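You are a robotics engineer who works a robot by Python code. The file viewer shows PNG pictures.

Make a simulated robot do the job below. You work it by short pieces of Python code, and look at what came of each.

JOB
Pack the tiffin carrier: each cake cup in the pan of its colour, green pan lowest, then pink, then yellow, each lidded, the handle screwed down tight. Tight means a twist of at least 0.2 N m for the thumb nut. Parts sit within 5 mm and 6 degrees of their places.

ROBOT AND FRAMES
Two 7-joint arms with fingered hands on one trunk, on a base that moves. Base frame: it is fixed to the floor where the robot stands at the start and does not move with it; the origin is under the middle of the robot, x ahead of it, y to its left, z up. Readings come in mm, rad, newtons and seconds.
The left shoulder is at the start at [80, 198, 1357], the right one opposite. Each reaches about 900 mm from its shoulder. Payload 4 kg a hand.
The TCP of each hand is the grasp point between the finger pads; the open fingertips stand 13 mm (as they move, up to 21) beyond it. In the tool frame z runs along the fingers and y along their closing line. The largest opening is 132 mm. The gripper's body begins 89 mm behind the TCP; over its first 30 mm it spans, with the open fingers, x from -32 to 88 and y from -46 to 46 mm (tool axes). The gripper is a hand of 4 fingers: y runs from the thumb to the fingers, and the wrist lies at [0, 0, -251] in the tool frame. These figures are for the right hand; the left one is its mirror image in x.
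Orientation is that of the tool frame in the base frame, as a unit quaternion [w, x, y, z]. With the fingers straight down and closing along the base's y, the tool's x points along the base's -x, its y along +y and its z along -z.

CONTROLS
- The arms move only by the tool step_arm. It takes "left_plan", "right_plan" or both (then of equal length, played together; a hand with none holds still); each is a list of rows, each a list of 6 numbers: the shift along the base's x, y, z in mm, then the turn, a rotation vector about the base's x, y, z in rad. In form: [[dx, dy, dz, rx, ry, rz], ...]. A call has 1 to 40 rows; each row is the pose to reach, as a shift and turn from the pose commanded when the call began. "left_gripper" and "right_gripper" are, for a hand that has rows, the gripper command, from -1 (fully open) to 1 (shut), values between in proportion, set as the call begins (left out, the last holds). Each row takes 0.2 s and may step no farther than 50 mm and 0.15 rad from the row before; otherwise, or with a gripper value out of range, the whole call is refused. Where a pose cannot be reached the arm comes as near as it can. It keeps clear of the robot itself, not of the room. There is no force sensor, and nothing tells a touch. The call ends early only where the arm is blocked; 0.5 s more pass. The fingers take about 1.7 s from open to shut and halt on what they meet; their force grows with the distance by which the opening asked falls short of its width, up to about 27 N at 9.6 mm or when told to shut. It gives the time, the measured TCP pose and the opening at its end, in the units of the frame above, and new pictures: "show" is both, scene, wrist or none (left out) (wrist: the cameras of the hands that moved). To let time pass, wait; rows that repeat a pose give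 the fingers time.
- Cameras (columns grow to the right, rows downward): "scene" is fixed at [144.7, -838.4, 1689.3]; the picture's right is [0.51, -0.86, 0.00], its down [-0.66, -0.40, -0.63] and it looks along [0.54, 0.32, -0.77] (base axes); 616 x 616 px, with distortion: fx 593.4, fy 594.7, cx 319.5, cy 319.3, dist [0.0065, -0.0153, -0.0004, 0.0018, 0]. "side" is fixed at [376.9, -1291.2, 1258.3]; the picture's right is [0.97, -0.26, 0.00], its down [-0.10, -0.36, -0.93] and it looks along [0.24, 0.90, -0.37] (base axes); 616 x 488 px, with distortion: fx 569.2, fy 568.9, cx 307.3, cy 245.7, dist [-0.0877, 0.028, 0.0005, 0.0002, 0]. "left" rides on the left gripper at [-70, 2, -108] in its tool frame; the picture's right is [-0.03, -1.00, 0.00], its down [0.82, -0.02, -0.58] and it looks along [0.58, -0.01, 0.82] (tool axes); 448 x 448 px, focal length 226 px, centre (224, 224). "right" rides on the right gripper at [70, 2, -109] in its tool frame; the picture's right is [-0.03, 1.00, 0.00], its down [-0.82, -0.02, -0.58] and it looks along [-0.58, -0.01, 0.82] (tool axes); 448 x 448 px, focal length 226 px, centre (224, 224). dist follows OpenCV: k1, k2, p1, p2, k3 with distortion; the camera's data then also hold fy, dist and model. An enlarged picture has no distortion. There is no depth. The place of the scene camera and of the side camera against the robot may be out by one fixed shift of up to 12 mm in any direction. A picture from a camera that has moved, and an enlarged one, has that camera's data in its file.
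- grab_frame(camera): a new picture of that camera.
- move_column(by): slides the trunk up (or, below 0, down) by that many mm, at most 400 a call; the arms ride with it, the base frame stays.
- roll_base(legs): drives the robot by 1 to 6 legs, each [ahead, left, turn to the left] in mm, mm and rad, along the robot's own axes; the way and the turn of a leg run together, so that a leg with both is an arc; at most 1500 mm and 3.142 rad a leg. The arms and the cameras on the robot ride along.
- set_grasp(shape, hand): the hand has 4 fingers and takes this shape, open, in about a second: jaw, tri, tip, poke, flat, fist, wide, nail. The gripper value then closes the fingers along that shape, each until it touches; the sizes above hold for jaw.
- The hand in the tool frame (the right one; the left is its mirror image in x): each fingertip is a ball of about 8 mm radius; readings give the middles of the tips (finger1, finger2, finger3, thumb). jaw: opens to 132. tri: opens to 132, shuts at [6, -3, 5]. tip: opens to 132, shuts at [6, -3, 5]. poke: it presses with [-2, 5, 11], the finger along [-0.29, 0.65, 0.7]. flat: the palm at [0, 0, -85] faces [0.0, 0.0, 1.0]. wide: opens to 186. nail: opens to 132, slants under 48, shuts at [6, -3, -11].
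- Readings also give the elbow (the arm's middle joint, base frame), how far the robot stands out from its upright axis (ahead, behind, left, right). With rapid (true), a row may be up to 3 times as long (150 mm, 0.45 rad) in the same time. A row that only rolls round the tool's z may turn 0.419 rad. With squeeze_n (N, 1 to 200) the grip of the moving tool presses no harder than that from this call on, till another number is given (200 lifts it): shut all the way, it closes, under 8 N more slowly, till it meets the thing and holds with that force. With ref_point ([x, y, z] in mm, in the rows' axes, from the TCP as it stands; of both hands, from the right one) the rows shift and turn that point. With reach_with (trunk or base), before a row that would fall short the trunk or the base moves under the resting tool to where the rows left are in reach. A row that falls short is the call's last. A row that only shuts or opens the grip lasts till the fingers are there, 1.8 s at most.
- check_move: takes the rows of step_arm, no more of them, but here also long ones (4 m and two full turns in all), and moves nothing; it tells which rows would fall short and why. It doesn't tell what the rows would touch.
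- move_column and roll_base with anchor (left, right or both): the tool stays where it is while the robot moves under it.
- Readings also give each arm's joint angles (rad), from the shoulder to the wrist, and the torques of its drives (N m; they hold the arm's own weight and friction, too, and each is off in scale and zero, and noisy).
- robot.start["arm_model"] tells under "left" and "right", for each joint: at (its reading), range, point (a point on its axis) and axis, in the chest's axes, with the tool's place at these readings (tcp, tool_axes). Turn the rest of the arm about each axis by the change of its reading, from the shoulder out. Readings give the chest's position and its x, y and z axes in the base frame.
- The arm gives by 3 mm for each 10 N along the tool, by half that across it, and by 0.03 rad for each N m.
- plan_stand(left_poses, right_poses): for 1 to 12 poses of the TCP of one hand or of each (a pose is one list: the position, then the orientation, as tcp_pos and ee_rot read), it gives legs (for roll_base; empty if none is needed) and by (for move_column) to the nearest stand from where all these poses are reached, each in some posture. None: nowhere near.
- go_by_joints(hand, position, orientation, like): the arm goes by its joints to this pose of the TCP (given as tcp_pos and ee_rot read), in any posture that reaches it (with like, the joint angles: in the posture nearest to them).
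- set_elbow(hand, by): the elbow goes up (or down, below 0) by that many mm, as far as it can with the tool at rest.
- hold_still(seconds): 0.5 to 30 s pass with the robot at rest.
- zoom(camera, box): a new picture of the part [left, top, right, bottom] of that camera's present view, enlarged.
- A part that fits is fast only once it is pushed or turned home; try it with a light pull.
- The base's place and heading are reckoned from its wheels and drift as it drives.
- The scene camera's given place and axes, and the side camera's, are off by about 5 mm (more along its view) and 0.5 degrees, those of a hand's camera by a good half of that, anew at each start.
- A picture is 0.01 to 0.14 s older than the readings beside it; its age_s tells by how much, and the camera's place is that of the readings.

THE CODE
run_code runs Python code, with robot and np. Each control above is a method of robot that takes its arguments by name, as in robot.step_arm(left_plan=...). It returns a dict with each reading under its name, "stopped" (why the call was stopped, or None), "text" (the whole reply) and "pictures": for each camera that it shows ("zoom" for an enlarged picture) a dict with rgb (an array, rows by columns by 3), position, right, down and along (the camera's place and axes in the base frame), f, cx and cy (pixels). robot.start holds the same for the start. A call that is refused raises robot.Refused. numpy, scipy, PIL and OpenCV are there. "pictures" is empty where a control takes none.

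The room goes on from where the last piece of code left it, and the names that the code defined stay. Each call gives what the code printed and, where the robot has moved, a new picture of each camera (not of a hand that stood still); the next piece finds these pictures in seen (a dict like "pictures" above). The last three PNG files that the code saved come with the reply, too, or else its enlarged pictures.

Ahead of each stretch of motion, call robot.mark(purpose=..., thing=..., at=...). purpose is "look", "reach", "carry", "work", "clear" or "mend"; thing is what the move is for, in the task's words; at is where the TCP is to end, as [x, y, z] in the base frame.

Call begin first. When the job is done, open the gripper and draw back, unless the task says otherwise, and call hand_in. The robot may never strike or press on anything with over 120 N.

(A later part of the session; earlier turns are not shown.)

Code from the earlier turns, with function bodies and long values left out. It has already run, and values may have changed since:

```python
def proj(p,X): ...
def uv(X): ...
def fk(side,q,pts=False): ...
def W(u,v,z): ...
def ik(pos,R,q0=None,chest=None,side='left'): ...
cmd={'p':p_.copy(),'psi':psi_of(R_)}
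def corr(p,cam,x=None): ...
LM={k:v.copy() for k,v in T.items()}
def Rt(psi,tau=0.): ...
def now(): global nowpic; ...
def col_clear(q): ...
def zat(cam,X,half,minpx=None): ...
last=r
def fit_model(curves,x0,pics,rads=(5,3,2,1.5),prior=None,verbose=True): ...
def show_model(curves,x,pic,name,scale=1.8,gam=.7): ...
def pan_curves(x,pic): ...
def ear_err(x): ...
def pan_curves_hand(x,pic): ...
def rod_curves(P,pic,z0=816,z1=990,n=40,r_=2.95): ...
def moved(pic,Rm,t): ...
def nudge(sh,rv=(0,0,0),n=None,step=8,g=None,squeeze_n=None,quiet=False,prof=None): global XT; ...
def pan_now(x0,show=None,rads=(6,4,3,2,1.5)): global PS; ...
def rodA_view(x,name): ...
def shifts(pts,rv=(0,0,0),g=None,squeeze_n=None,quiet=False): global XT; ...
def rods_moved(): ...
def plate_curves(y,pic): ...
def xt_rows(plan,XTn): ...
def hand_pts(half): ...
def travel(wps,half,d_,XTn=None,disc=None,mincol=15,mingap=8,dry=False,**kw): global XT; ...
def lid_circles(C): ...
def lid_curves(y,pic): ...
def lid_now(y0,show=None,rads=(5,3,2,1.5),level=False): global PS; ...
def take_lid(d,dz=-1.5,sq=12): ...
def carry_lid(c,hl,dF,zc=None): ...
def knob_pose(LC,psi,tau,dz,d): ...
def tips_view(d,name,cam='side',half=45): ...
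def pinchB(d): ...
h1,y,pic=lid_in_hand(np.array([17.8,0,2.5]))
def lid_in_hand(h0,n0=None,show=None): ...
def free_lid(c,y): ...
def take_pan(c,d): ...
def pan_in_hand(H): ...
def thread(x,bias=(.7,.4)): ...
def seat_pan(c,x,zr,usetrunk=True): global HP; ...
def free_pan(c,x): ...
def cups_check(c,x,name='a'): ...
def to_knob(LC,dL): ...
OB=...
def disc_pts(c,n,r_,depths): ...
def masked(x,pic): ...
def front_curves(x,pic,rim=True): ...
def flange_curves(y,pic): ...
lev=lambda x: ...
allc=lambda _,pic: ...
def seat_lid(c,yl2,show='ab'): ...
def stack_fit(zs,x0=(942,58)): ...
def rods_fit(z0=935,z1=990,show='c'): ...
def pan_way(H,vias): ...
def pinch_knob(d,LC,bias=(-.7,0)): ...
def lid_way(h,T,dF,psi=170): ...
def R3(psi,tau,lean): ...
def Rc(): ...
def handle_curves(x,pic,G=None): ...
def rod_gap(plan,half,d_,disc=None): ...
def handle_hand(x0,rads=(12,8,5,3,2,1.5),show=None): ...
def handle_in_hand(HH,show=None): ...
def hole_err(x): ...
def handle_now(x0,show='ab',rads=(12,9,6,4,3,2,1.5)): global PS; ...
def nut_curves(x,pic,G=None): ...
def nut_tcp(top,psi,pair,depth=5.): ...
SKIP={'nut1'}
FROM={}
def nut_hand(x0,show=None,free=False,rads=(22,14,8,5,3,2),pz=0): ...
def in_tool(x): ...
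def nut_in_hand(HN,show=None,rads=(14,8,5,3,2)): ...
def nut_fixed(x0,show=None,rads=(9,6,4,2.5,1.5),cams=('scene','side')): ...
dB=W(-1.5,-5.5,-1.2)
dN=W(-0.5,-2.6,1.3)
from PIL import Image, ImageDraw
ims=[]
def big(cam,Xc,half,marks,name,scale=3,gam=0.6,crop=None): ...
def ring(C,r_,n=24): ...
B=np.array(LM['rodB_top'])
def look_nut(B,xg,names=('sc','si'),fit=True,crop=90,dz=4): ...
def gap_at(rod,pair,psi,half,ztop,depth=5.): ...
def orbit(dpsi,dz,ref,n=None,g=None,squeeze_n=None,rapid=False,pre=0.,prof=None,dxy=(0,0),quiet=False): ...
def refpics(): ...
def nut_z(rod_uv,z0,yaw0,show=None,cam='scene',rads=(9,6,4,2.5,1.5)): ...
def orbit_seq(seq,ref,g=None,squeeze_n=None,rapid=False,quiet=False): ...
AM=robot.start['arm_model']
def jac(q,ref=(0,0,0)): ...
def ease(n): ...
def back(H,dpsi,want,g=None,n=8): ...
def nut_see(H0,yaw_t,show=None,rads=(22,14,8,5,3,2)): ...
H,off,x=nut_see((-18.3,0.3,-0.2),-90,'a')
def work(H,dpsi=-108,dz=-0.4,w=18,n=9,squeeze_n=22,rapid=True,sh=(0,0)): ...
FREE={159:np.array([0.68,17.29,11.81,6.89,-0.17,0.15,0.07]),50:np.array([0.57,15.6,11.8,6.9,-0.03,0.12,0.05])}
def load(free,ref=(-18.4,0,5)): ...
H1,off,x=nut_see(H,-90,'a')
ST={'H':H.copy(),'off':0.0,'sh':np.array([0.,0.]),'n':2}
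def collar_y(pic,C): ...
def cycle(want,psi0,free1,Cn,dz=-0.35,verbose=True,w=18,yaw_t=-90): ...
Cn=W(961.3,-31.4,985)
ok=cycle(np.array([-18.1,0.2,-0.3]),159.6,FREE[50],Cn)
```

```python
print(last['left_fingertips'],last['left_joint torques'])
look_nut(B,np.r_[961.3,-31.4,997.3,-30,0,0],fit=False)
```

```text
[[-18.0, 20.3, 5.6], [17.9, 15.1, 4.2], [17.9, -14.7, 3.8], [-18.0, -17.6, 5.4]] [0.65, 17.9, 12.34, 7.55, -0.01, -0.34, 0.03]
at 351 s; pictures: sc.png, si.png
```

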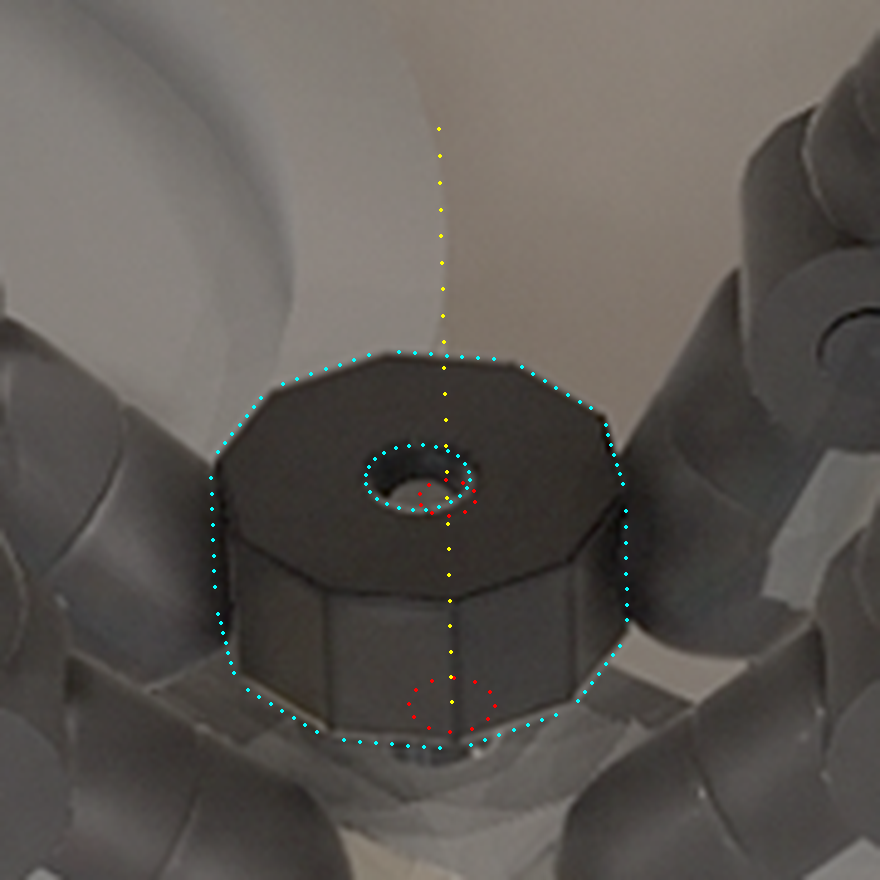

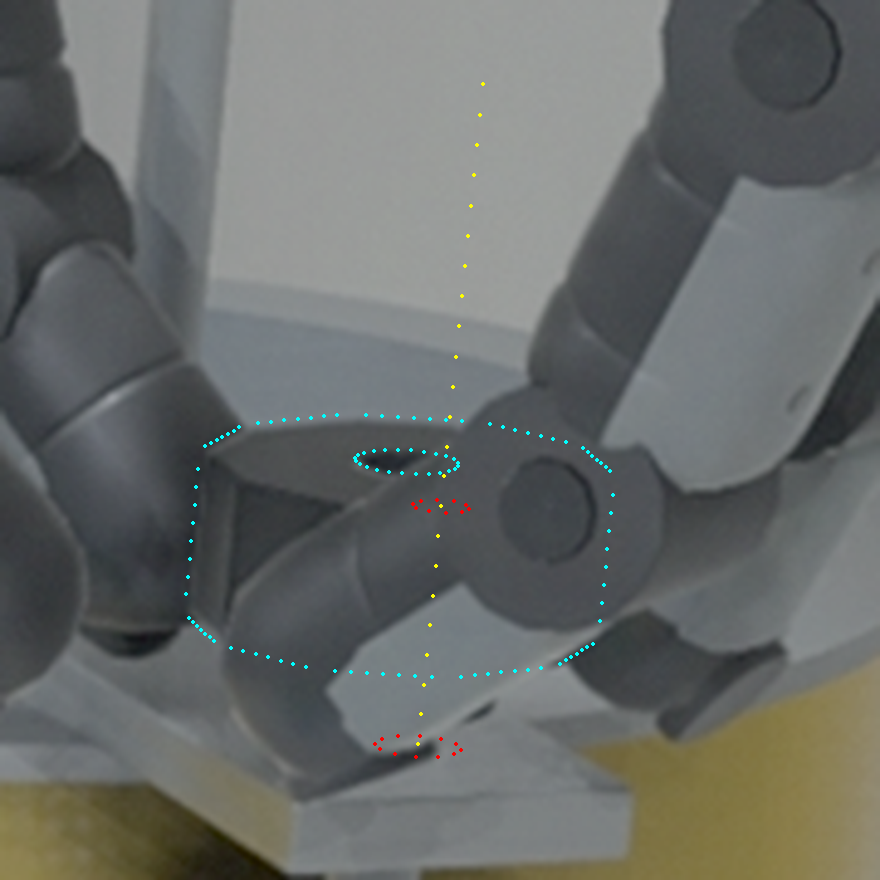

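```python
def tip_depth(x,d0,show=None):
    """depth of the rod's tip under the nut's top, from the hand camera"""
    pic=corr(zat('left',W(*x[:3])-[0,0,2],9),'left');th=np.linspace(0,2*np.pi,36,endpoint=False);c_=np.c_[np.cos(th),np.sin(th),0*th]
    vd=W(*x[:3])-pic['position'];vd[2]=0;vd/=np.linalg.norm(vd);sd=np.cross([0,0,1],vd)
    def cv(y,pic):
        C=W(*x[:3])+vd*y[3]+sd*y[4]
        return [(C+y[5]*c_,np.ones(36,bool)),(C+sd*y[1]-[0,0,y[0]]+y[2]*c_,np.ones(36,bool))]
    y0=np.array([d0,0,1.8,0,0,3.3])
    y=fit_model(cv,y0,[pic],rads=(10,6,4,3),prior=lambda y:np.r_[(y[2]-1.8)*10,(y[5]-3.3)*10,y[1]*2])
    if show: show_model(cv,y,pic,show,1.6,.5)
    return y
H1,off1,x=nut_see(ST['H1'],-82)
print(tip_depth(x,2.5,'a').round(2))
```

```text
fit n 113 inl 0.8
  nut [965.  -25.5 998.7 -30.1] in tool [-17.2   1.2  -1. ] flats off 8.3 psi 51.6
  fit n 75 inl 0.8
[ 1.6 -0.1  2.  -0.1  0.   3.2]
at 351 s; pictures: a.png
```

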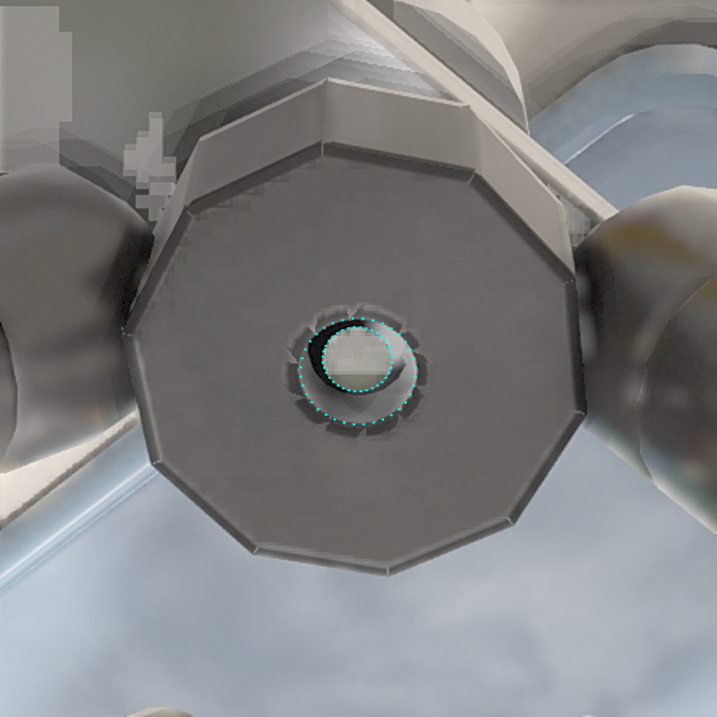

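```python
def collar_y(pic,C,angs=(25,35,45,55)):
    import cv2
    g=cv2.GaussianBlur(pic['rgb'].astype(np.float32).mean(2),(0,0),.7);cam=pic['position'];d=cam-C;d[2]=0;d/=np.linalg.norm(d);s=np.cross([0,0,1],d);out=[]
    zs=np.arange(977,985,.05)
    for a in np.radians(angs):
        P=C*[1,1,0]+6.5*(d*np.cos(a)+s*np.sin(a))+np.c_[0*zs,0*zs,zs];q=proj(pic,P)
        v=cv2.remap(g,q[:,0].astype(np.float32)[None],q[:,1].astype(np.float32)[None],cv2.INTER_LINEAR)[0]
        gr=-(v[6:]-v[:-6]);i=int(np.argmax(gr));out.append(zs[i+3])
    return np.round(out,2).tolist()
ST['off1']=8.2;ST['dep']=1.6
def cycle(want,psiN,free1,Cn,dz=-0.35,w=16,span=108,lim=(-6,4.5),hold=1):
    """open, swing back to the flats next to psiN, pinch, turn clockwise"""
    H=ST['H'];e=H-np.array(want);e[2]=np.clip(e[2],-1,1)
    fl=cmd['psi']+ST['off1'];fl=psiN+(fl-psiN+18)%36-18
    if fl-psiN>lim[1]+6: fl-=36
    psi0=min(fl,psiN+lim[1]);dpsi=psi0-cmd['psi'];Re=R3(psi0,0,0);sh=uv(Re@(0.8*e))-np.r_[ST['sh'],0]
    seq=[(0,0,0,0)]+[(dpsi*f,*(sh*f)) for f in ease(8)]
    orbit_seq(seq,H,g=1-35/93,rapid=True,quiet=True)
    H,off,x=nut_see(want,fl-psi0-90);ST.update(H=H,off=off)
    print('  collar',collar_y(corr(zat('side',Cn,32),'side'),Cn),'tip depth',tip_depth(x,ST['dep'])[0].round(2))
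    if np.hypot(*(H-want)[:2])>1.8 or abs(off)>7: print('  off centre; stopping');ST['open']=True;return False
    return stroke(want,psiN,free1,dz,w,span,hold)
def stroke(want,psiN,free1,dz=-0.35,w=16,span=108,hold=1):
    H=ST['H'];off=ST['off'];turn=span+(cmd['psi']+off-psiN+18)%36-18
    seq=[(0,0,0,0)]*(1+hold)+[(-turn*f,ST['sh'][0]*f,ST['sh'][1]*f,dz*f) for f in ease(9)]
    r_=orbit_seq(seq,H,g=1-w/93,rapid=True,squeeze_n=22,quiet=True)
    H1,off1,x=nut_see(H,off-90,'a');F=load(free1,(want[0],0,5));ST['n']+=1;ST.update(F=F,off1=off1,H1=H1,open=False);ST['dep']-=0.3
    print('stroke',ST['n'],'turn',round(turn,1),'t',r_['time_s'],'stopped',r_['stopped'],'tq7',r_['left_joint torques'][6],'tips',[t[1] for t in r_['left_fingertips']])
    return np.hypot(*F[:2])<4.2 and np.hypot(*(H1-want)[:2])<2.4 and abs(off1-off)<9 and r_['stopped'] is None
WA=np.array([-18.1,0.2,-0.3])
for i in range(3):
    if not cycle(WA,159.5,FREE[50],Cn): print('check');break
look_nut(B,np.r_[961.3,-31.4,996.6,-38,0,0],fit=False)
```

```text
fit n 113 inl 0.81
  nut [963.7 -25.8 998.1  78.2] in tool [-18.2   0.7   0.6] flats off 4.0 psi 164.3
  fit n 75 inl 0.83
  collar [978.55, 980.8, 981.2, 981.15] tip depth 1.59
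  fit n 113 inl 0.73
  nut [964.6 -25.9 999.  -41.9] in tool [-18.5   1.5  -0.2] flats off 0.6 psi 47.5
  F [ 0.8 -1.1  2.1] twist -0.056
stroke 4 turn 116.5 t 357.1 stopped None tq7 -0.03 tips [19.8, 7.3, -6.9, -17.2]
  fit n 113 inl 0.78
  nut [964.2 -24.2 998.2  66.2] in tool [-18.5   0.2  -0.7] flats off -0.0 psi 156.2
  fit n 75 inl 0.88
  collar [980.9, 980.95, 981.0, 980.85] tip depth 1.49
  fit n 113 inl 0.74
  nut [964.  -25.2 998.  -34.7] in tool [-18.4   0.1  -0.6] flats off 3.7 psi 51.6
  F [ 3.   1.  -0.4] twist 0.03
stroke 5 turn 104.6 t 363.5 stopped None tq7 0.05 tips [18.0, 8.0, -7.4, -17.9]
  fit n 113 inl 0.85
  nut [964.5 -25.2 997.8  73.3] in tool [-17.6   0.   -0.6] flats off -0.1 psi 163.4
  fit n 75 inl 0.81
  collar [978.25, 979.1, 979.7, 980.5] tip depth 0.96
  fit n 113 inl 0.77
  nut [964.1 -24.4 996.9 -31.3] in tool [-17.3   0.5  -0.3] flats off 7.1 psi 51.5
  F [1.1 0.7 3. ] twist -0.012
stroke 6 turn 111.6 t 369.9 stopped None tq7 0.03 tips [19.2, 4.9, -7.6, -18.1]
at 370 s; pictures: scene, side, a.png, sc.png, si.png
```

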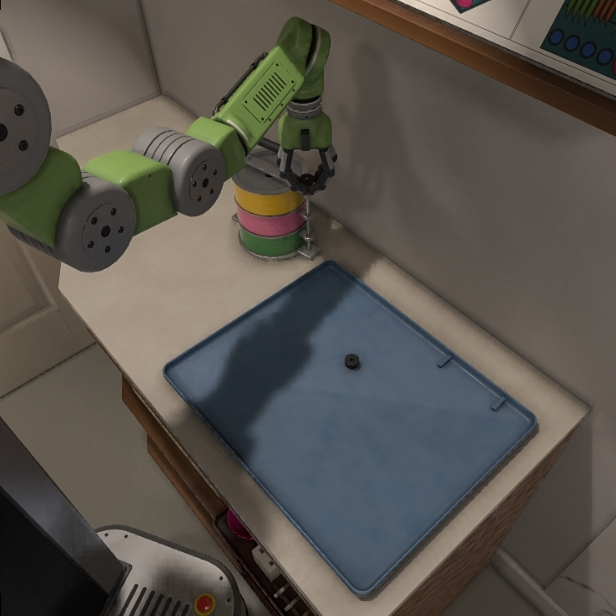

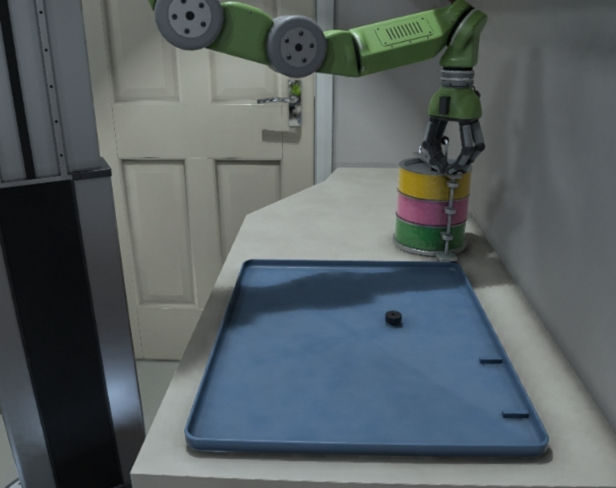

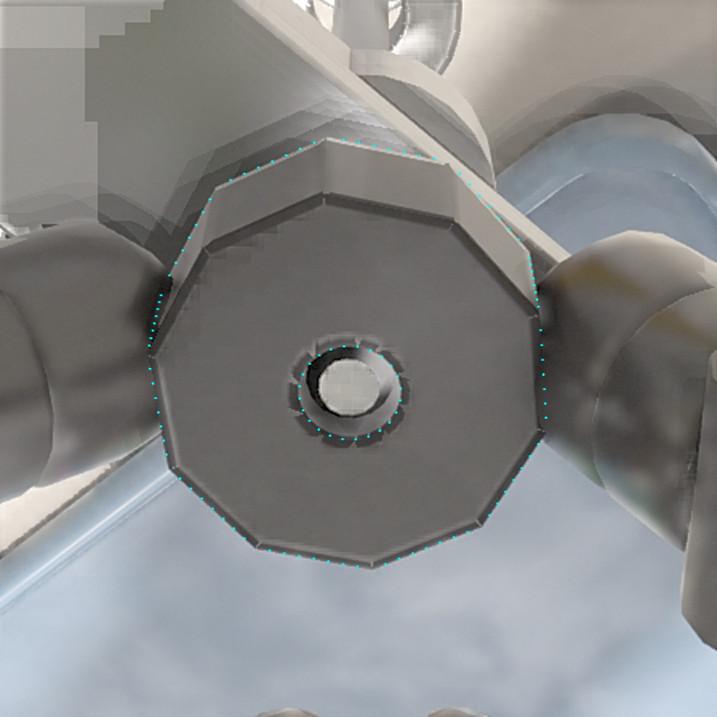

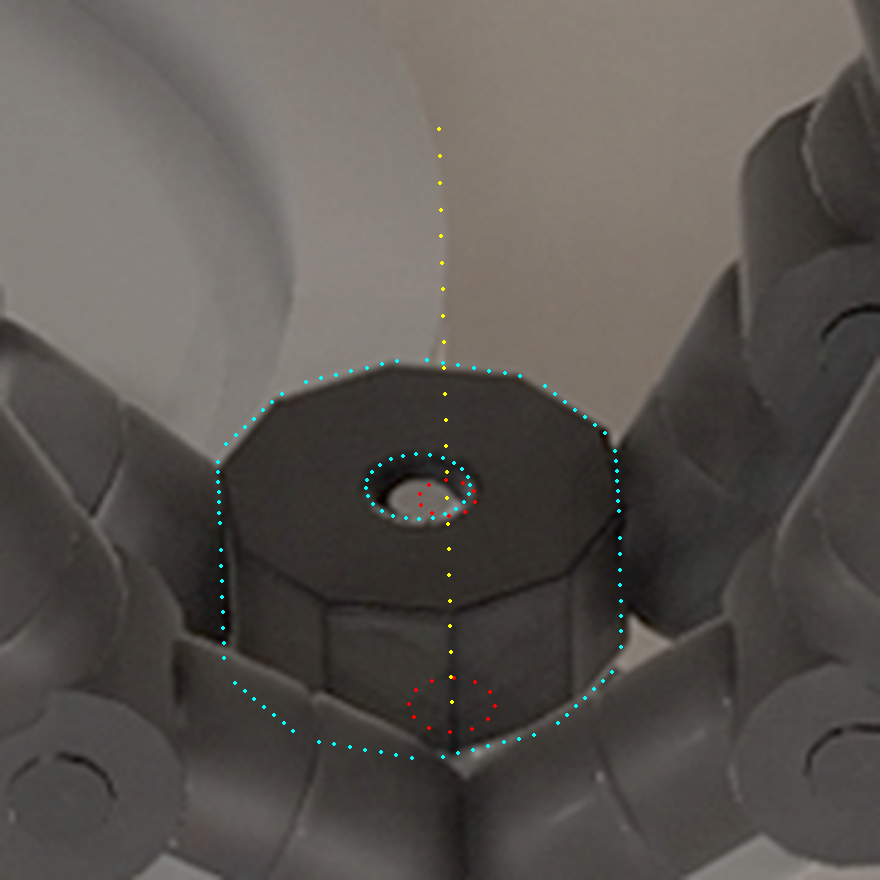

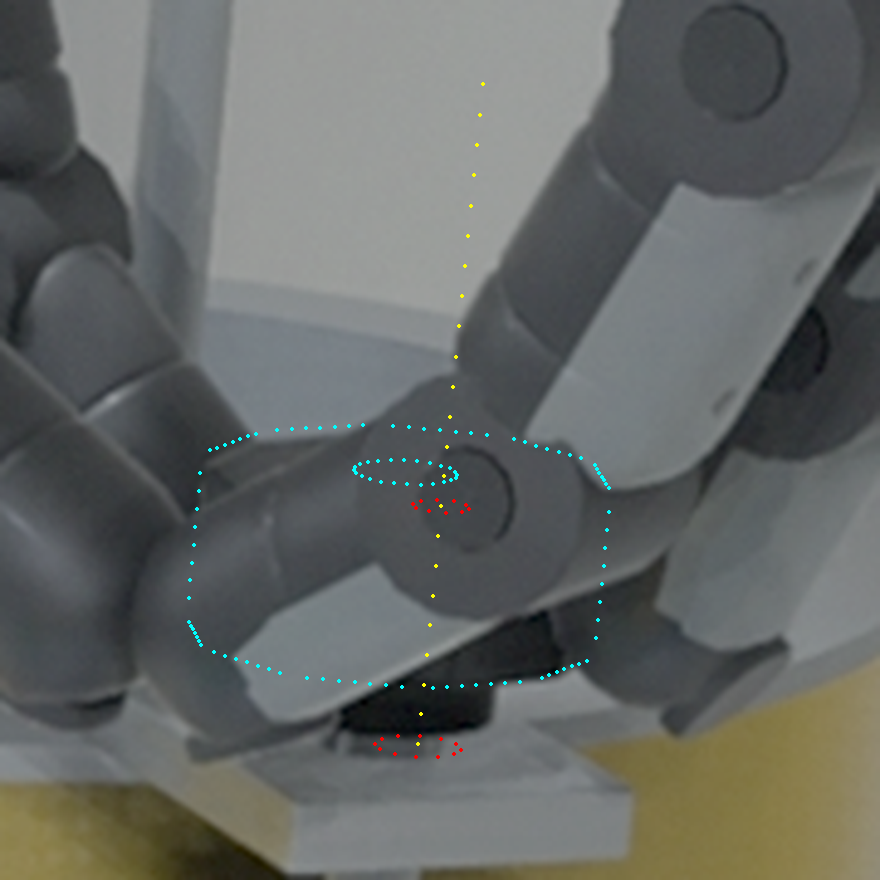

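```python
WA=np.array([-18.1,0.2,-0.1])
for i in range(5):
    if not cycle(WA,159.5,FREE[50],Cn,dz=-0.3,hold=0 if False else 1): print('check');break
look_nut(B,np.r_[961.3,-31.4,995.0,-38,0,0],fit=False)
print(collar_y(corr(zat('side',Cn,32),'side'),Cn,(0,15,30,45)))
```

```text
fit n 113 inl 0.78
  nut [965.1 -24.2 999.2  76.9] in tool [-18.7  -0.3  -0.3] flats off 2.6 psi 164.4
  fit n 75 inl 0.84
  collar [978.25, 977.3, 978.95, 979.5] tip depth 0.65
  fit n 113 inl 0.72
  nut [964.9 -24.3 996.3 -37.9] in tool [-18.1   0.4  -0.1] flats off 3.2 psi 48.9
  F [0.8 2.6 1.2] twist 0.009
stroke 7 turn 115.1 t 376.5 stopped None tq7 0.08 tips [18.7, 7.8, -7.1, -18.7]
  fit n 113 inl 0.74
  nut [964.4 -25.3 997.1  70.1] in tool [-18.2  -0.2   0.2] flats off -0.2 psi 160.2
  fit n 75 inl 0.75
  collar [978.9, 979.85, 980.05, 980.0] tip depth 0.46
  fit n 110 inl 0.74
  nut [965.1 -25.5 997.1 -34.1] in tool [-17.8  -0.2   0. ] flats off 4.3 psi 51.6
  F [0.7 2.3 0.4] twist -0.056
stroke 8 turn 108.4 t 382.9 stopped None tq7 0.01 tips [17.5, 6.8, -8.4, -19.4]
  fit n 113 inl 0.75
  nut [964.3 -24.1 997.5  74.3] in tool [-18.5   1.3   0.6] flats off -0.0 psi 164.3
  fit n 75 inl 0.83
  collar [978.9, 978.35, 978.95, 979.8] tip depth 0.07
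  fit n 113 inl 0.72
  nut [964.2 -25.9 996.2 -38.6] in tool [-18.5   1.1  -0.3] flats off -0.4 psi 51.8
  F [ 1.2 -0.5 -0.6] twist 0.003
stroke 9 turn 112.4 t 389.3 stopped None tq7 0.03 tips [20.5, 11.9, -12.0, -18.2]
  fit n 113 inl 0.74
  nut [963.7 -23.6 996.5  68.2] in tool [-18.6  -0.1  -1.1] flats off -1.0 psi 159.2
  fit n 75 inl 0.84
  collar [978.75, 979.5, 979.35, 979.5] tip depth -0.27
  fit n 113 inl 0.7
  nut [964.5 -25.4 995.8 -35.6] in tool [-18.1   0.   -0.5] flats off 2.0 psi 52.4
  F [0.7 1.9 0.5] twist 0.028
stroke 10 turn 106.7 t 395.7 stopped None tq7 0.09 tips [17.5, 11.0, -10.7, -17.5]
  fit n 113 inl 0.82
  nut [963.9 -25.2 996.8  72.4] in tool [-16.8   0.7   1.5] flats off -0.2 psi 162.5
  fit n 75 inl 0.8
  collar [978.9, 979.15, 979.05, 979.2] tip depth -0.58
  fit n 112 inl 0.75
  nut [964.6 -25.4 995.9 -32.9] in tool [-16.8   1.7   0.9] flats off 5.4 psi 51.6
  F [ 1.3 -0.2 -0.2] twist -0.0
stroke 11 turn 110.8 t 402.3 stopped None tq7 0.03 tips [20.2, 8.2, -9.1, -17.4]
[978.9, 978.95, 978.9, 978.95]
at 402 s; pictures: scene, side, a.png, sc.png, si.png
```

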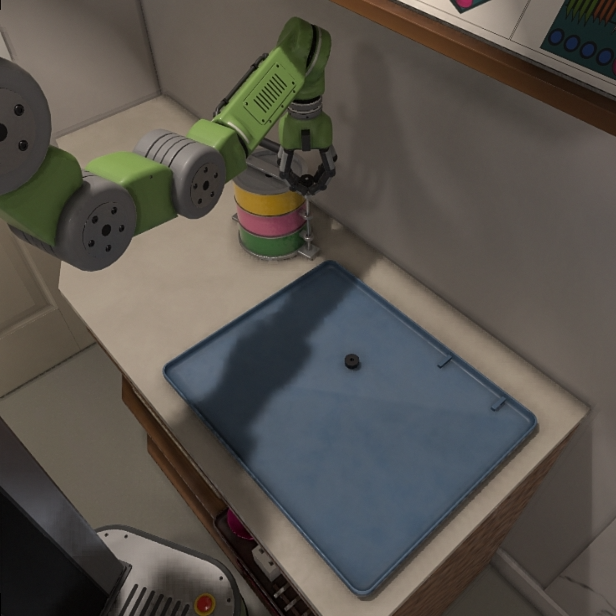

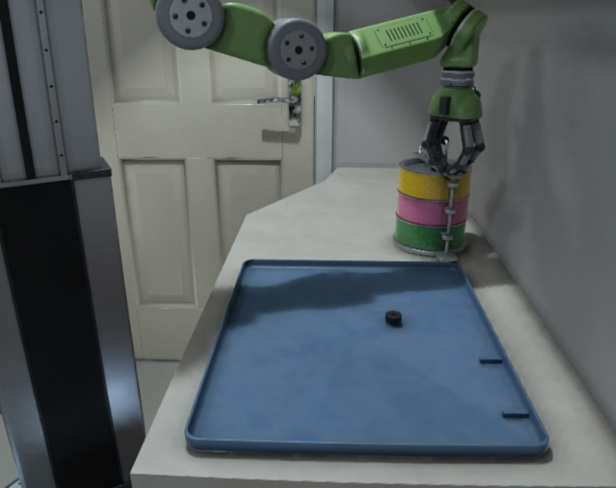

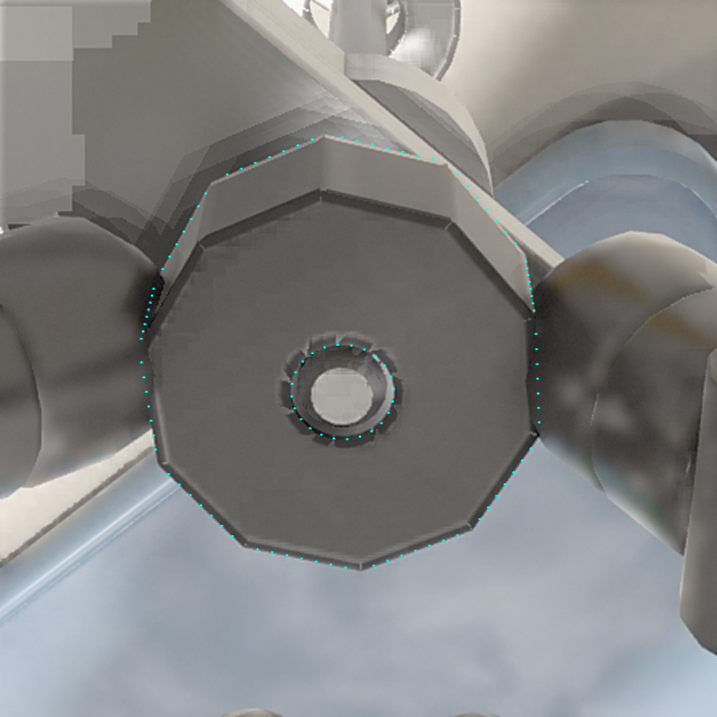

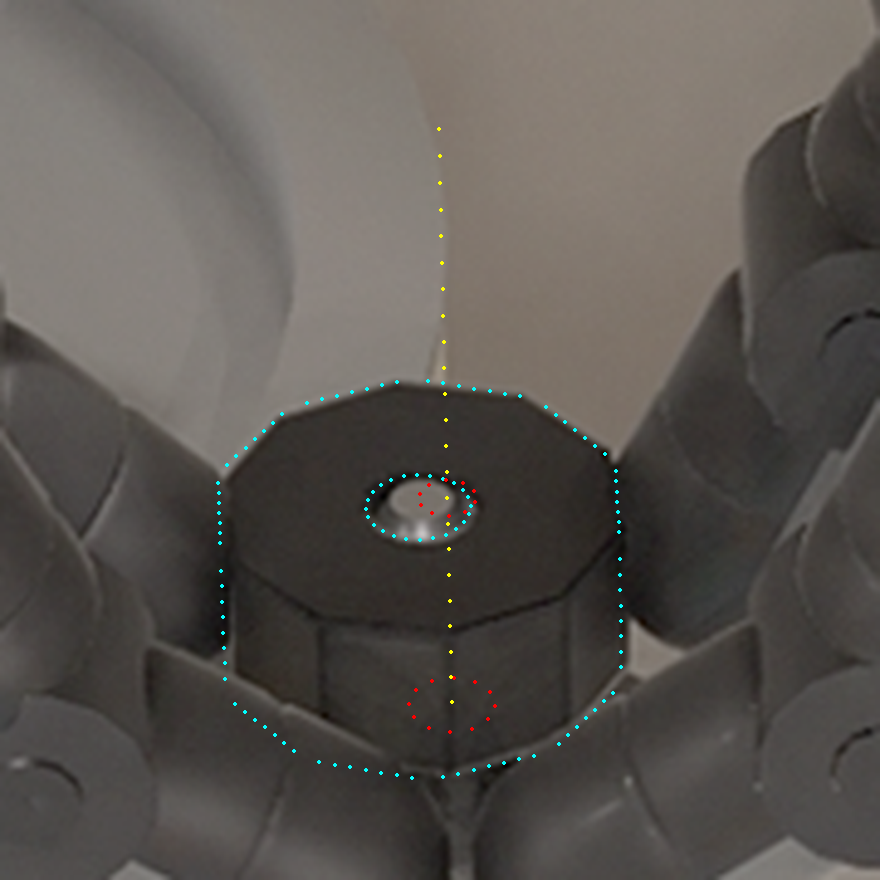

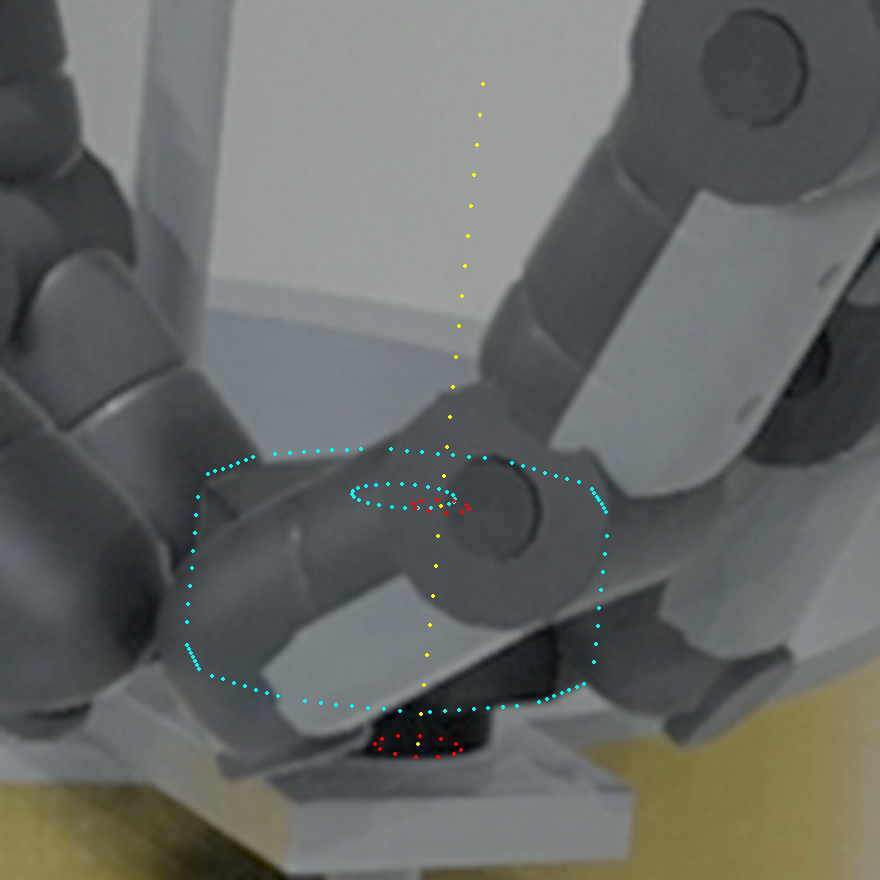

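```python
A=np.array(LM['rodA_top'])
FAR0=corr(zat('side',A-[0,0,12],28),'side')
g_=robot.grab_frame(camera='left');print([k for k in g_ if k!='pictures'])
WA=np.array([-18.1,0.2,0.2])
ST['H'][2]=0.9
for i in range(2):
    if not cycle(WA,159.5,FREE[50],Cn,dz=-0.3): print('check');break
look_nut(B,np.r_[961.3,-31.4,994.4,-38,0,0],fit=False)
print(collar_y(corr(zat('side',Cn,32),'side'),Cn,(0,15,30,45)))
FAR1=corr(zat('side',A-[0,0,12],28),'side')
Image.fromarray(np.hstack([FAR0['rgb'][100:400,150:450],FAR1['rgb'][100:400,150:450]])).resize((1200,600)).save('far.png')
```

```text
['stopped', 'text', 'taken']
  fit n 113 inl 0.78
  nut [964.4 -24.3 996.3  75.8] in tool [-17.6  -0.9   0.3] flats off 1.8 psi 164.0
  fit n 75 inl 0.76
  collar [977.7, 978.75, 978.7, 978.85] tip depth -0.62
  fit n 112 inl 0.71
  nut [964.4 -25.7 994.9 -38.7] in tool [-17.1   0.   -0.7] flats off 1.6 psi 49.6
  F [0.6 2.6 0.3] twist -0.042
stroke 12 turn 114.3 t 408.7 stopped None tq7 0.03 tips [18.1, 5.4, -7.8, -18.3]
  fit n 113 inl 0.81
  nut [965.1 -25.2 995.5  69.4] in tool [-18.    0.6  -0.8] flats off 0.0 psi 159.3
  fit n 75 inl 0.77
  collar [978.55, 978.5, 978.7, 978.55] tip depth -0.8
  fit n 113 inl 0.77
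  nut [964.7 -24.8 995.8 -30. ] in tool [-18.    0.8  -1. ] flats off 8.5 psi 51.5
  F [ 1.4  2.1 -0.6] twist -0.064
stroke 13 turn 107.9 t 415.1 stopped None tq7 -0.01 tips [19.5, 8.2, -8.5, -17.2]
[978.25, 978.3, 978.25, 978.4]
at 415 s; pictures: scene, side, sc.png, si.png, far.png
```

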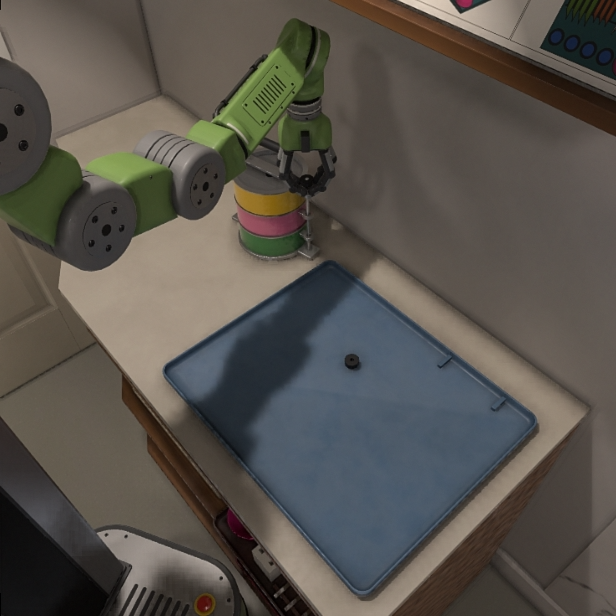

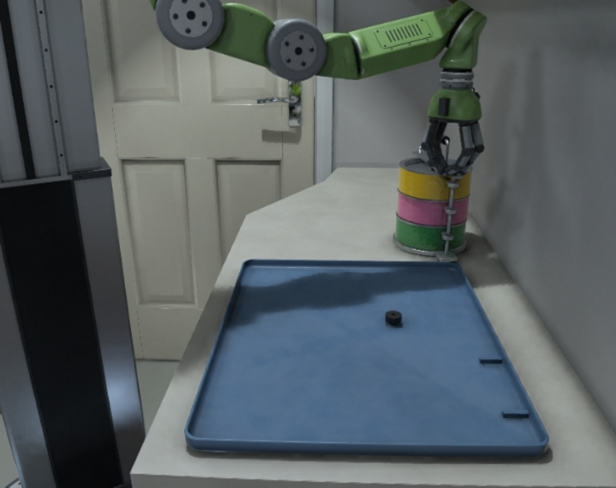

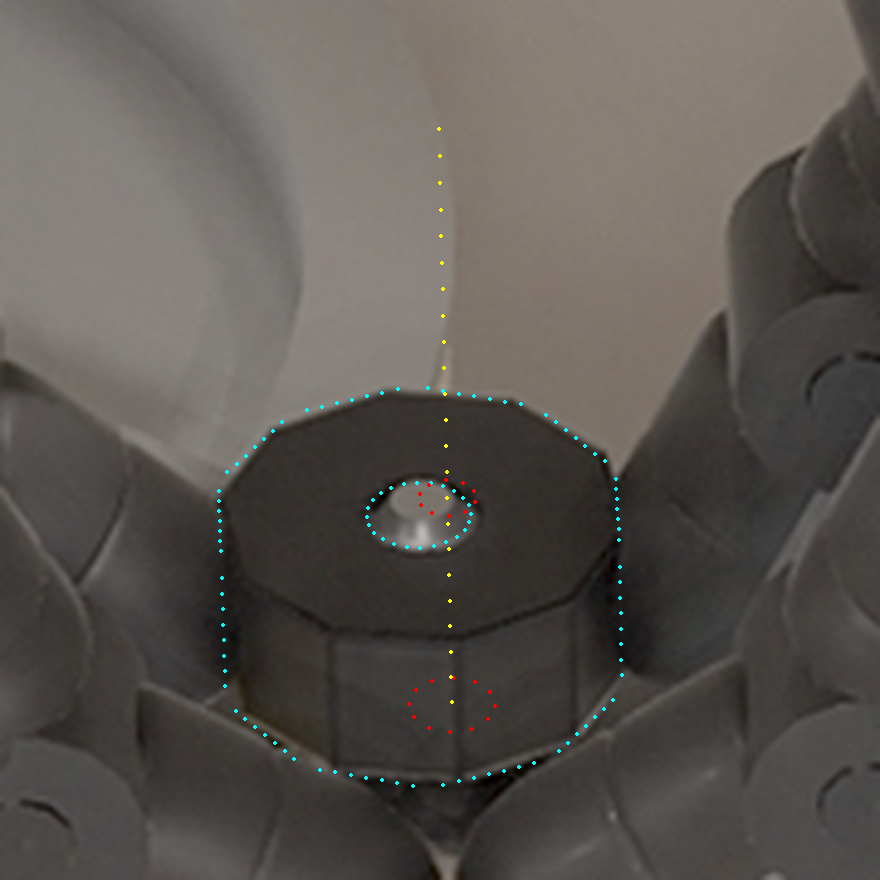

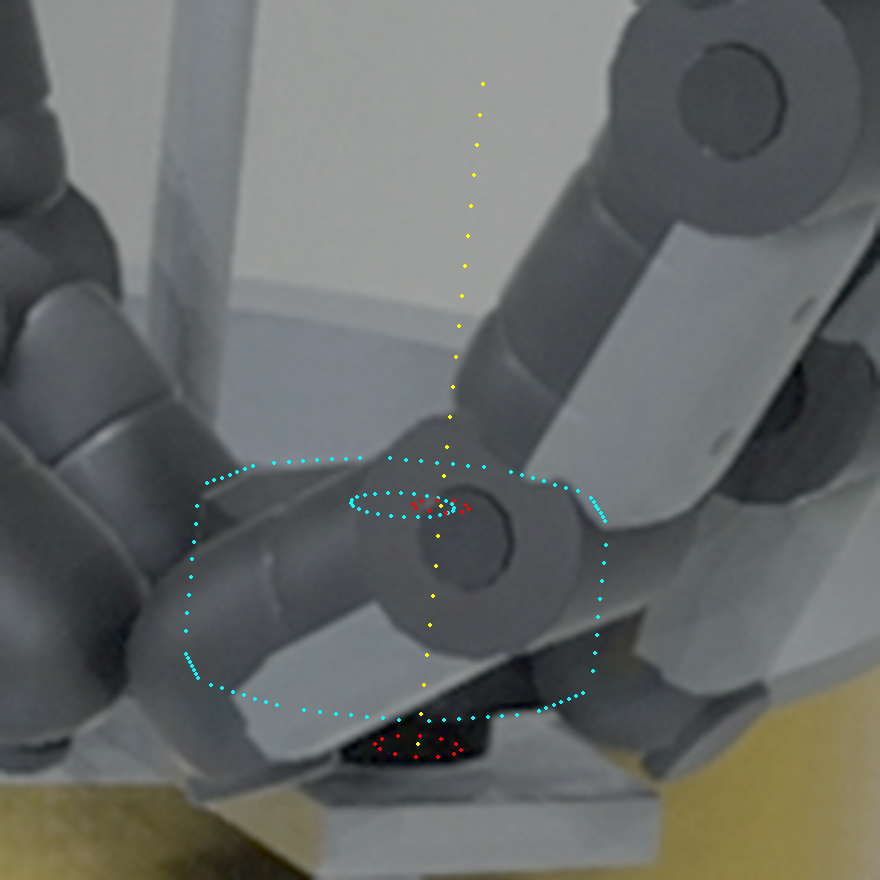

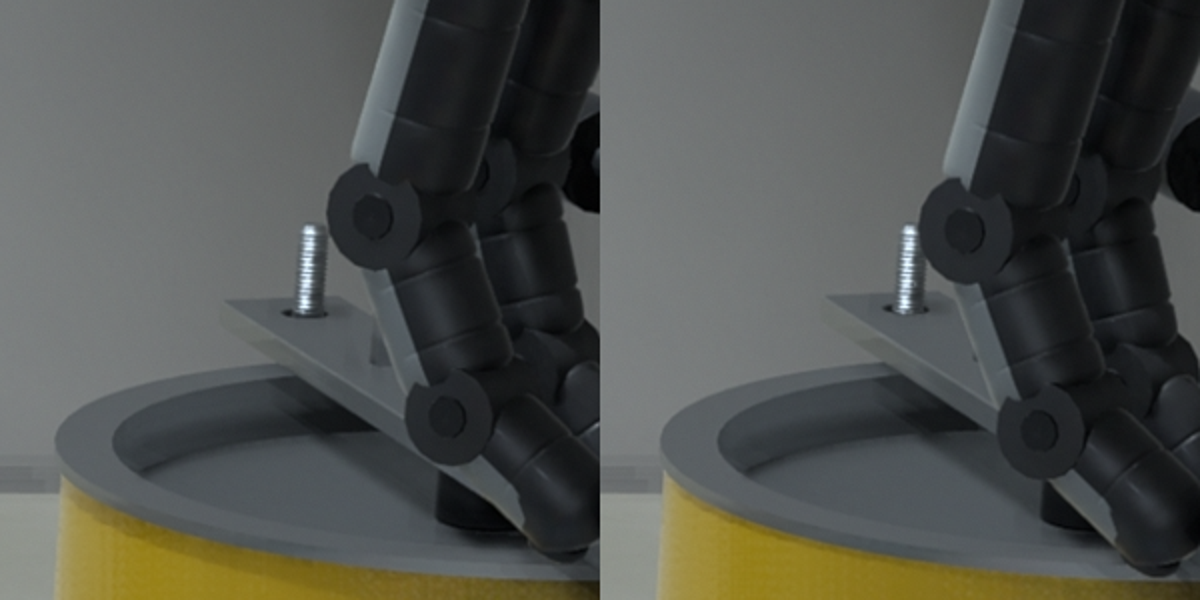

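```python
X=LM['rodA_top'].copy();pics=[corr(zat(c,X-[0,0,8],30),c) for c in ('scene','side')]
def cvA(y,pic):
    P=W(y[0],y[1],0);a=rod_curves(P,pic,980.5,992,20,2.8);return [(q,np.ones(len(q),bool)) for q in a]
y=fit_model(cvA,uv(X)[:2],pics,rads=(7,4,2.5,1.5,1.2));print(uv(X),y)
ims=[show_model(cvA,y,p_,None,2.5) for p_ in pics]
Image.fromarray(np.hstack([im[im.shape[0]//2-250:im.shape[0]//2+250,im.shape[1]//2-200:im.shape[1]//2+200] for im in ims])).save('c.png')
x2=nut_fixed(np.array([836,-303.1,822.1,34.9,0,0]),show='b');print(x2)
C0=np.array(last['chest position'])
for zc in (1423,1400,1380,1365,1340):
    row=[]
    for rod,pair,zt,d_ in ((X,'B',1016,W(-2,-7.3,-1.5)),(X,'B',994,W(-2,-7.3,-1.5)),(B,'A',994,dB),(W(*x2[:3]),'B',822,dN)):
        for psi in (160,51):
            pos=nut_tcp(np.r_[rod[:2],zt],psi,pair)-d_
            q,e=ik(pos,Rt(psi),chest=np.r_[C0[:2],zc]);row.append((round(e,1),round(q[3],2),round(q[5],2),round(col_clear(q))))
    print(zc,[tuple(float(a) for a in t) for t in row])
print(np.array(AM['left']['range']))
```

```text
Traceback (most recent call last):
  File "code214", line 4, in <module>
    y=fit_model(cvA,uv(X)[:2],pics,rads=(7,4,2.5,1.5,1.2));print(uv(X),y)
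  File "code111", line 26, in fit_model
    s=least_squares(f,x,loss='cauchy',f_scale=max(.5,rad/4));x=s.x
  File "code111", line 25, in f
    return np.concatenate(out)
           ~~~~~~~~~~~~~~^^^^^
ValueError: need at least one array to concatenate
at 415 s; pictures: 3738_zoom.png, 3740_zoom.png
```

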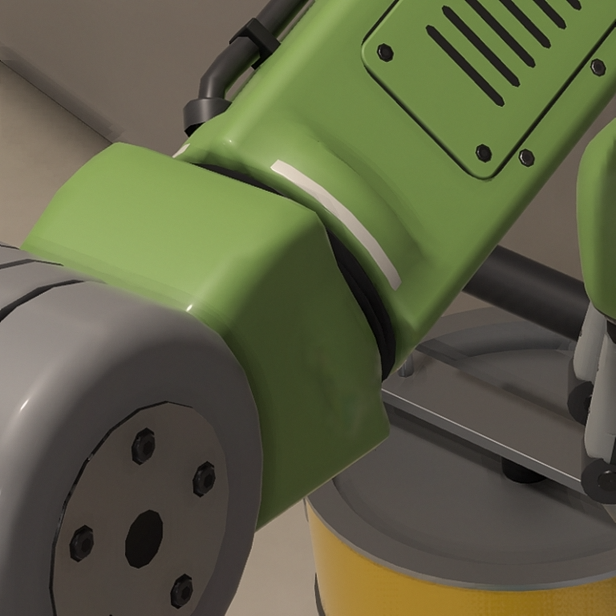

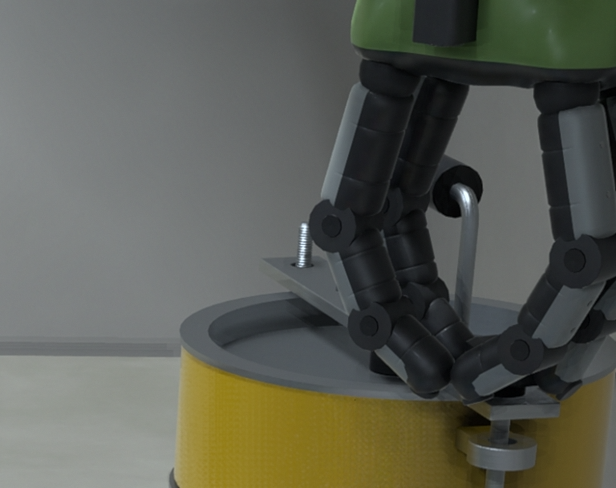

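```python
x2=nut_fixed(np.array([836,-303.1,822.1,34.9,0,0]),show='b');print(x2)
C0=np.array(last['chest position'])
for zc in (1423,1400,1380,1365,1340):
    row=[]
    for rod,pair,zt,d_ in ((X,'B',1016,W(-2,-7.3,-1.5)),(X,'B',994,W(-2,-7.3,-1.5)),(B,'A',994,dB),(W(*x2[:3]),'B',822,dN)):
        for psi in (160,51):
            pos=nut_tcp(np.r_[rod[:2],zt],psi,pair)-d_
            q,e=ik(pos,Rt(psi),chest=np.r_[C0[:2],zc]);row.append((round(e,1),round(q[3],2),round(q[5],2),round(col_clear(q))))
    print(zc,[tuple(float(a) for a in t) for t in row])
print(np.array(AM['left']['range']).round(2).tolist())
```

```text
fit n 223 inl 0.94
  nut [835.97, -303.28, 822.21, 35.3, -0.98, -0.02]
[ 836.  -303.3  822.2   35.3   -1.    -0. ]
1423 [(0.0, 0.7, 2.18, 156.0), (0.0, 0.43, 1.96, 174.0), (0.0, 0.67, 2.09, 157.0), (0.0, 0.41, 1.86, 177.0), (0.0, 0.82, 2.22, 170.0), (0.0, 0.75, 2.25, 142.0), (0.0, 1.25, 1.91, 97.0), (0.0, 1.06, 1.85, 103.0)]
1400 [(0.0, 0.72, 2.28, 156.0), (0.0, 0.44, 2.04, 172.0), (0.0, 0.7, 2.19, 156.0), (0.0, 0.43, 1.96, 174.0), (0.0, 0.85, 2.32, 170.0), (0.0, 0.74, 2.33, 141.0), (0.0, 1.32, 2.02, 95.0), (0.0, 1.12, 1.95, 98.0)]
1380 [(0.0, 0.73, 2.36, 156.0), (0.0, 0.45, 2.11, 172.0), (0.0, 0.72, 2.27, 156.0), (0.0, 0.44, 2.04, 172.0), (0.0, 0.87, 2.41, 171.0), (0.0, 0.71, 2.39, 141.0), (0.0, 1.37, 2.11, 93.0), (0.0, 1.16, 2.03, 95.0)]
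1365 [(0.0, 0.74, 2.42, 157.0), (0.0, 0.44, 2.16, 171.0), (0.0, 0.73, 2.33, 156.0), (0.0, 0.45, 2.09, 172.0), (0.0, 0.88, 2.48, 172.0), (0.0, 0.69, 2.43, 141.0), (0.0, 1.41, 2.19, 93.0), (0.0, 1.18, 2.1, 93.0)]
1340 [(0.0, 0.74, 2.52, 158.0), (0.0, 0.43, 2.23, 172.0), (0.0, 0.74, 2.43, 157.0), (0.0, 0.44, 2.17, 171.0), (0.0, 0.89, 2.6, 173.0), (0.0, 0.63, 2.5, 141.0), (0.0, 1.48, 2.32, 93.0), (0.0, 1.22, 2.2, 90.0)]
[[-1.87, 1.87], [-1.15, 2.16], [-0.45, 1.66], [0.03, 2.57], [-2.86, 2.86], [-2.86, 2.86], [-3.0, 3.0]]
at 415 s; pictures: b.png
```

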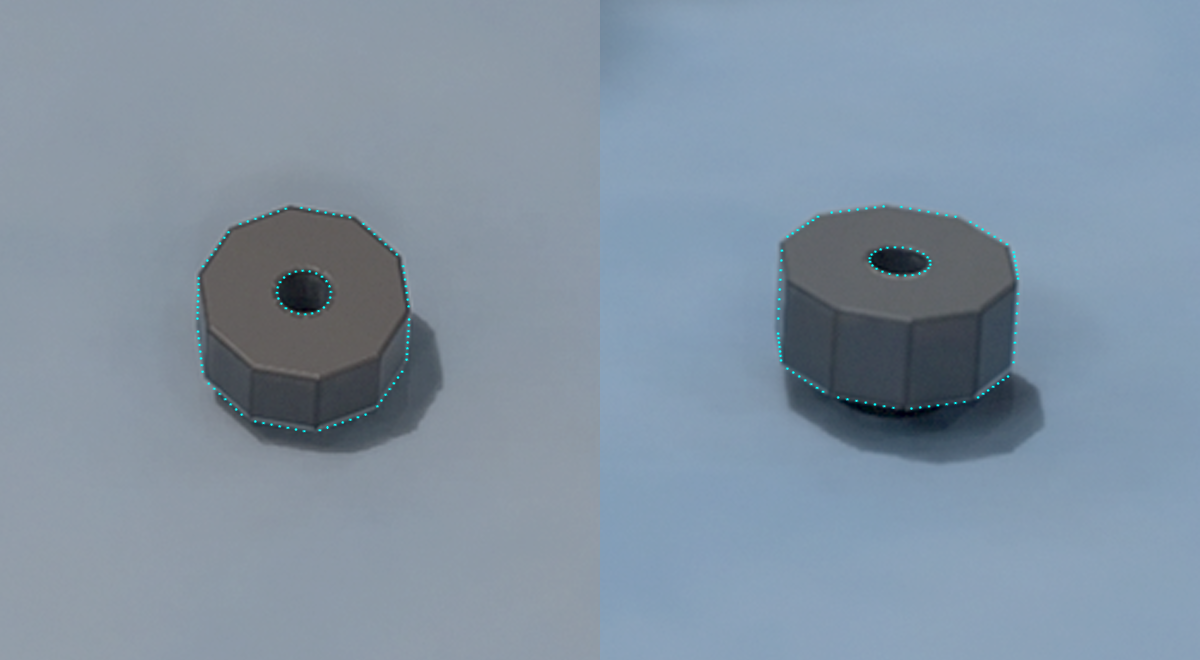

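```python
dA=W(-2,-7.3,-1.5)
def long_rows(poses):
    out=[]
    for p_,psi in poses:
        out.append([float(v) for v in (*(p_-cmd['p']),0,0,np.radians(psi-cmd['psi']))])
    return out
t=robot.check_move(left_plan=long_rows([(nut_tcp(np.r_[X[:2],1060],160,'B')-dA,160),(nut_tcp(np.r_[X[:2],1016],160,'B')-dA,160),(nut_tcp(np.r_[X[:2],994],104,'B')-dA,104),(nut_tcp(np.r_[X[:2],994],47,'B')-dA,47)]))['text'];print(t)
for psi in (160,47):
    pos=nut_tcp(np.r_[X[:2],994],psi,'B')-dA;q,e=ik(pos,Rt(psi));P_=fk('left',q,True)[2];print(psi,np.linalg.norm(P_[5]-P_[1]).round(1),q.round(2))
LM['rodB_top']=W(961.3,-31.4,994.3);OB['nutB']=[LM['rodB_top'].copy(),13.3,994.3]
SKIP.clear();SKIP.update({'nut1','nut2'});FROM.clear();FROM.update({'nutB':3,'rodB_top':3,'end-1':3,'stack':2})
N2=W(*x2[:3]);T2=nut_tcp(N2,161.3,'B',5.0)-dN
p0=cmd['p'].copy();print(uv(p0),uv(T2))
wps=[(p0+W(-6,-7,14),cmd['psi'],0),(p0+W(-32,-55,22),65,0),(W(850,-240,915),135,0),(T2+[0,0,45],161.3,0),(T2+[0,0,16],161.3,0)]
travel(wps,27,dB,XTn=W(0,0,0),dry=True)
```

```text
every row is in reach
left fingertips at the last pose, as now bent (base frame): [[948.0, -96.0, 991.0], [922.0, -124.0, 994.0], [930.0, -138.0, 996.0], [966.0, -127.0, 992.0]]
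160 611.5 [ 1.7  0.8  0.3  0.7  2.4  2.1 -0.2]
47 637.7 [ 1.7  1.   0.1  0.4  2.5  1.9 -2. ]
[954.2 -39.4 994.9] [ 819.5 -294.9  820.7]
  rows 17 {'col': 97.0, 'err': 0.0, 'speed': 1.1, 'q6': 2.48, 'elbow': 1102.0} rod gap ((12.4, 'post-1', 0), 53.5, [(13.7, 'grip0', 0), (16.8, 'grip1', 0)]) every row is in reach
at 415 s; pictures: scene, side
```

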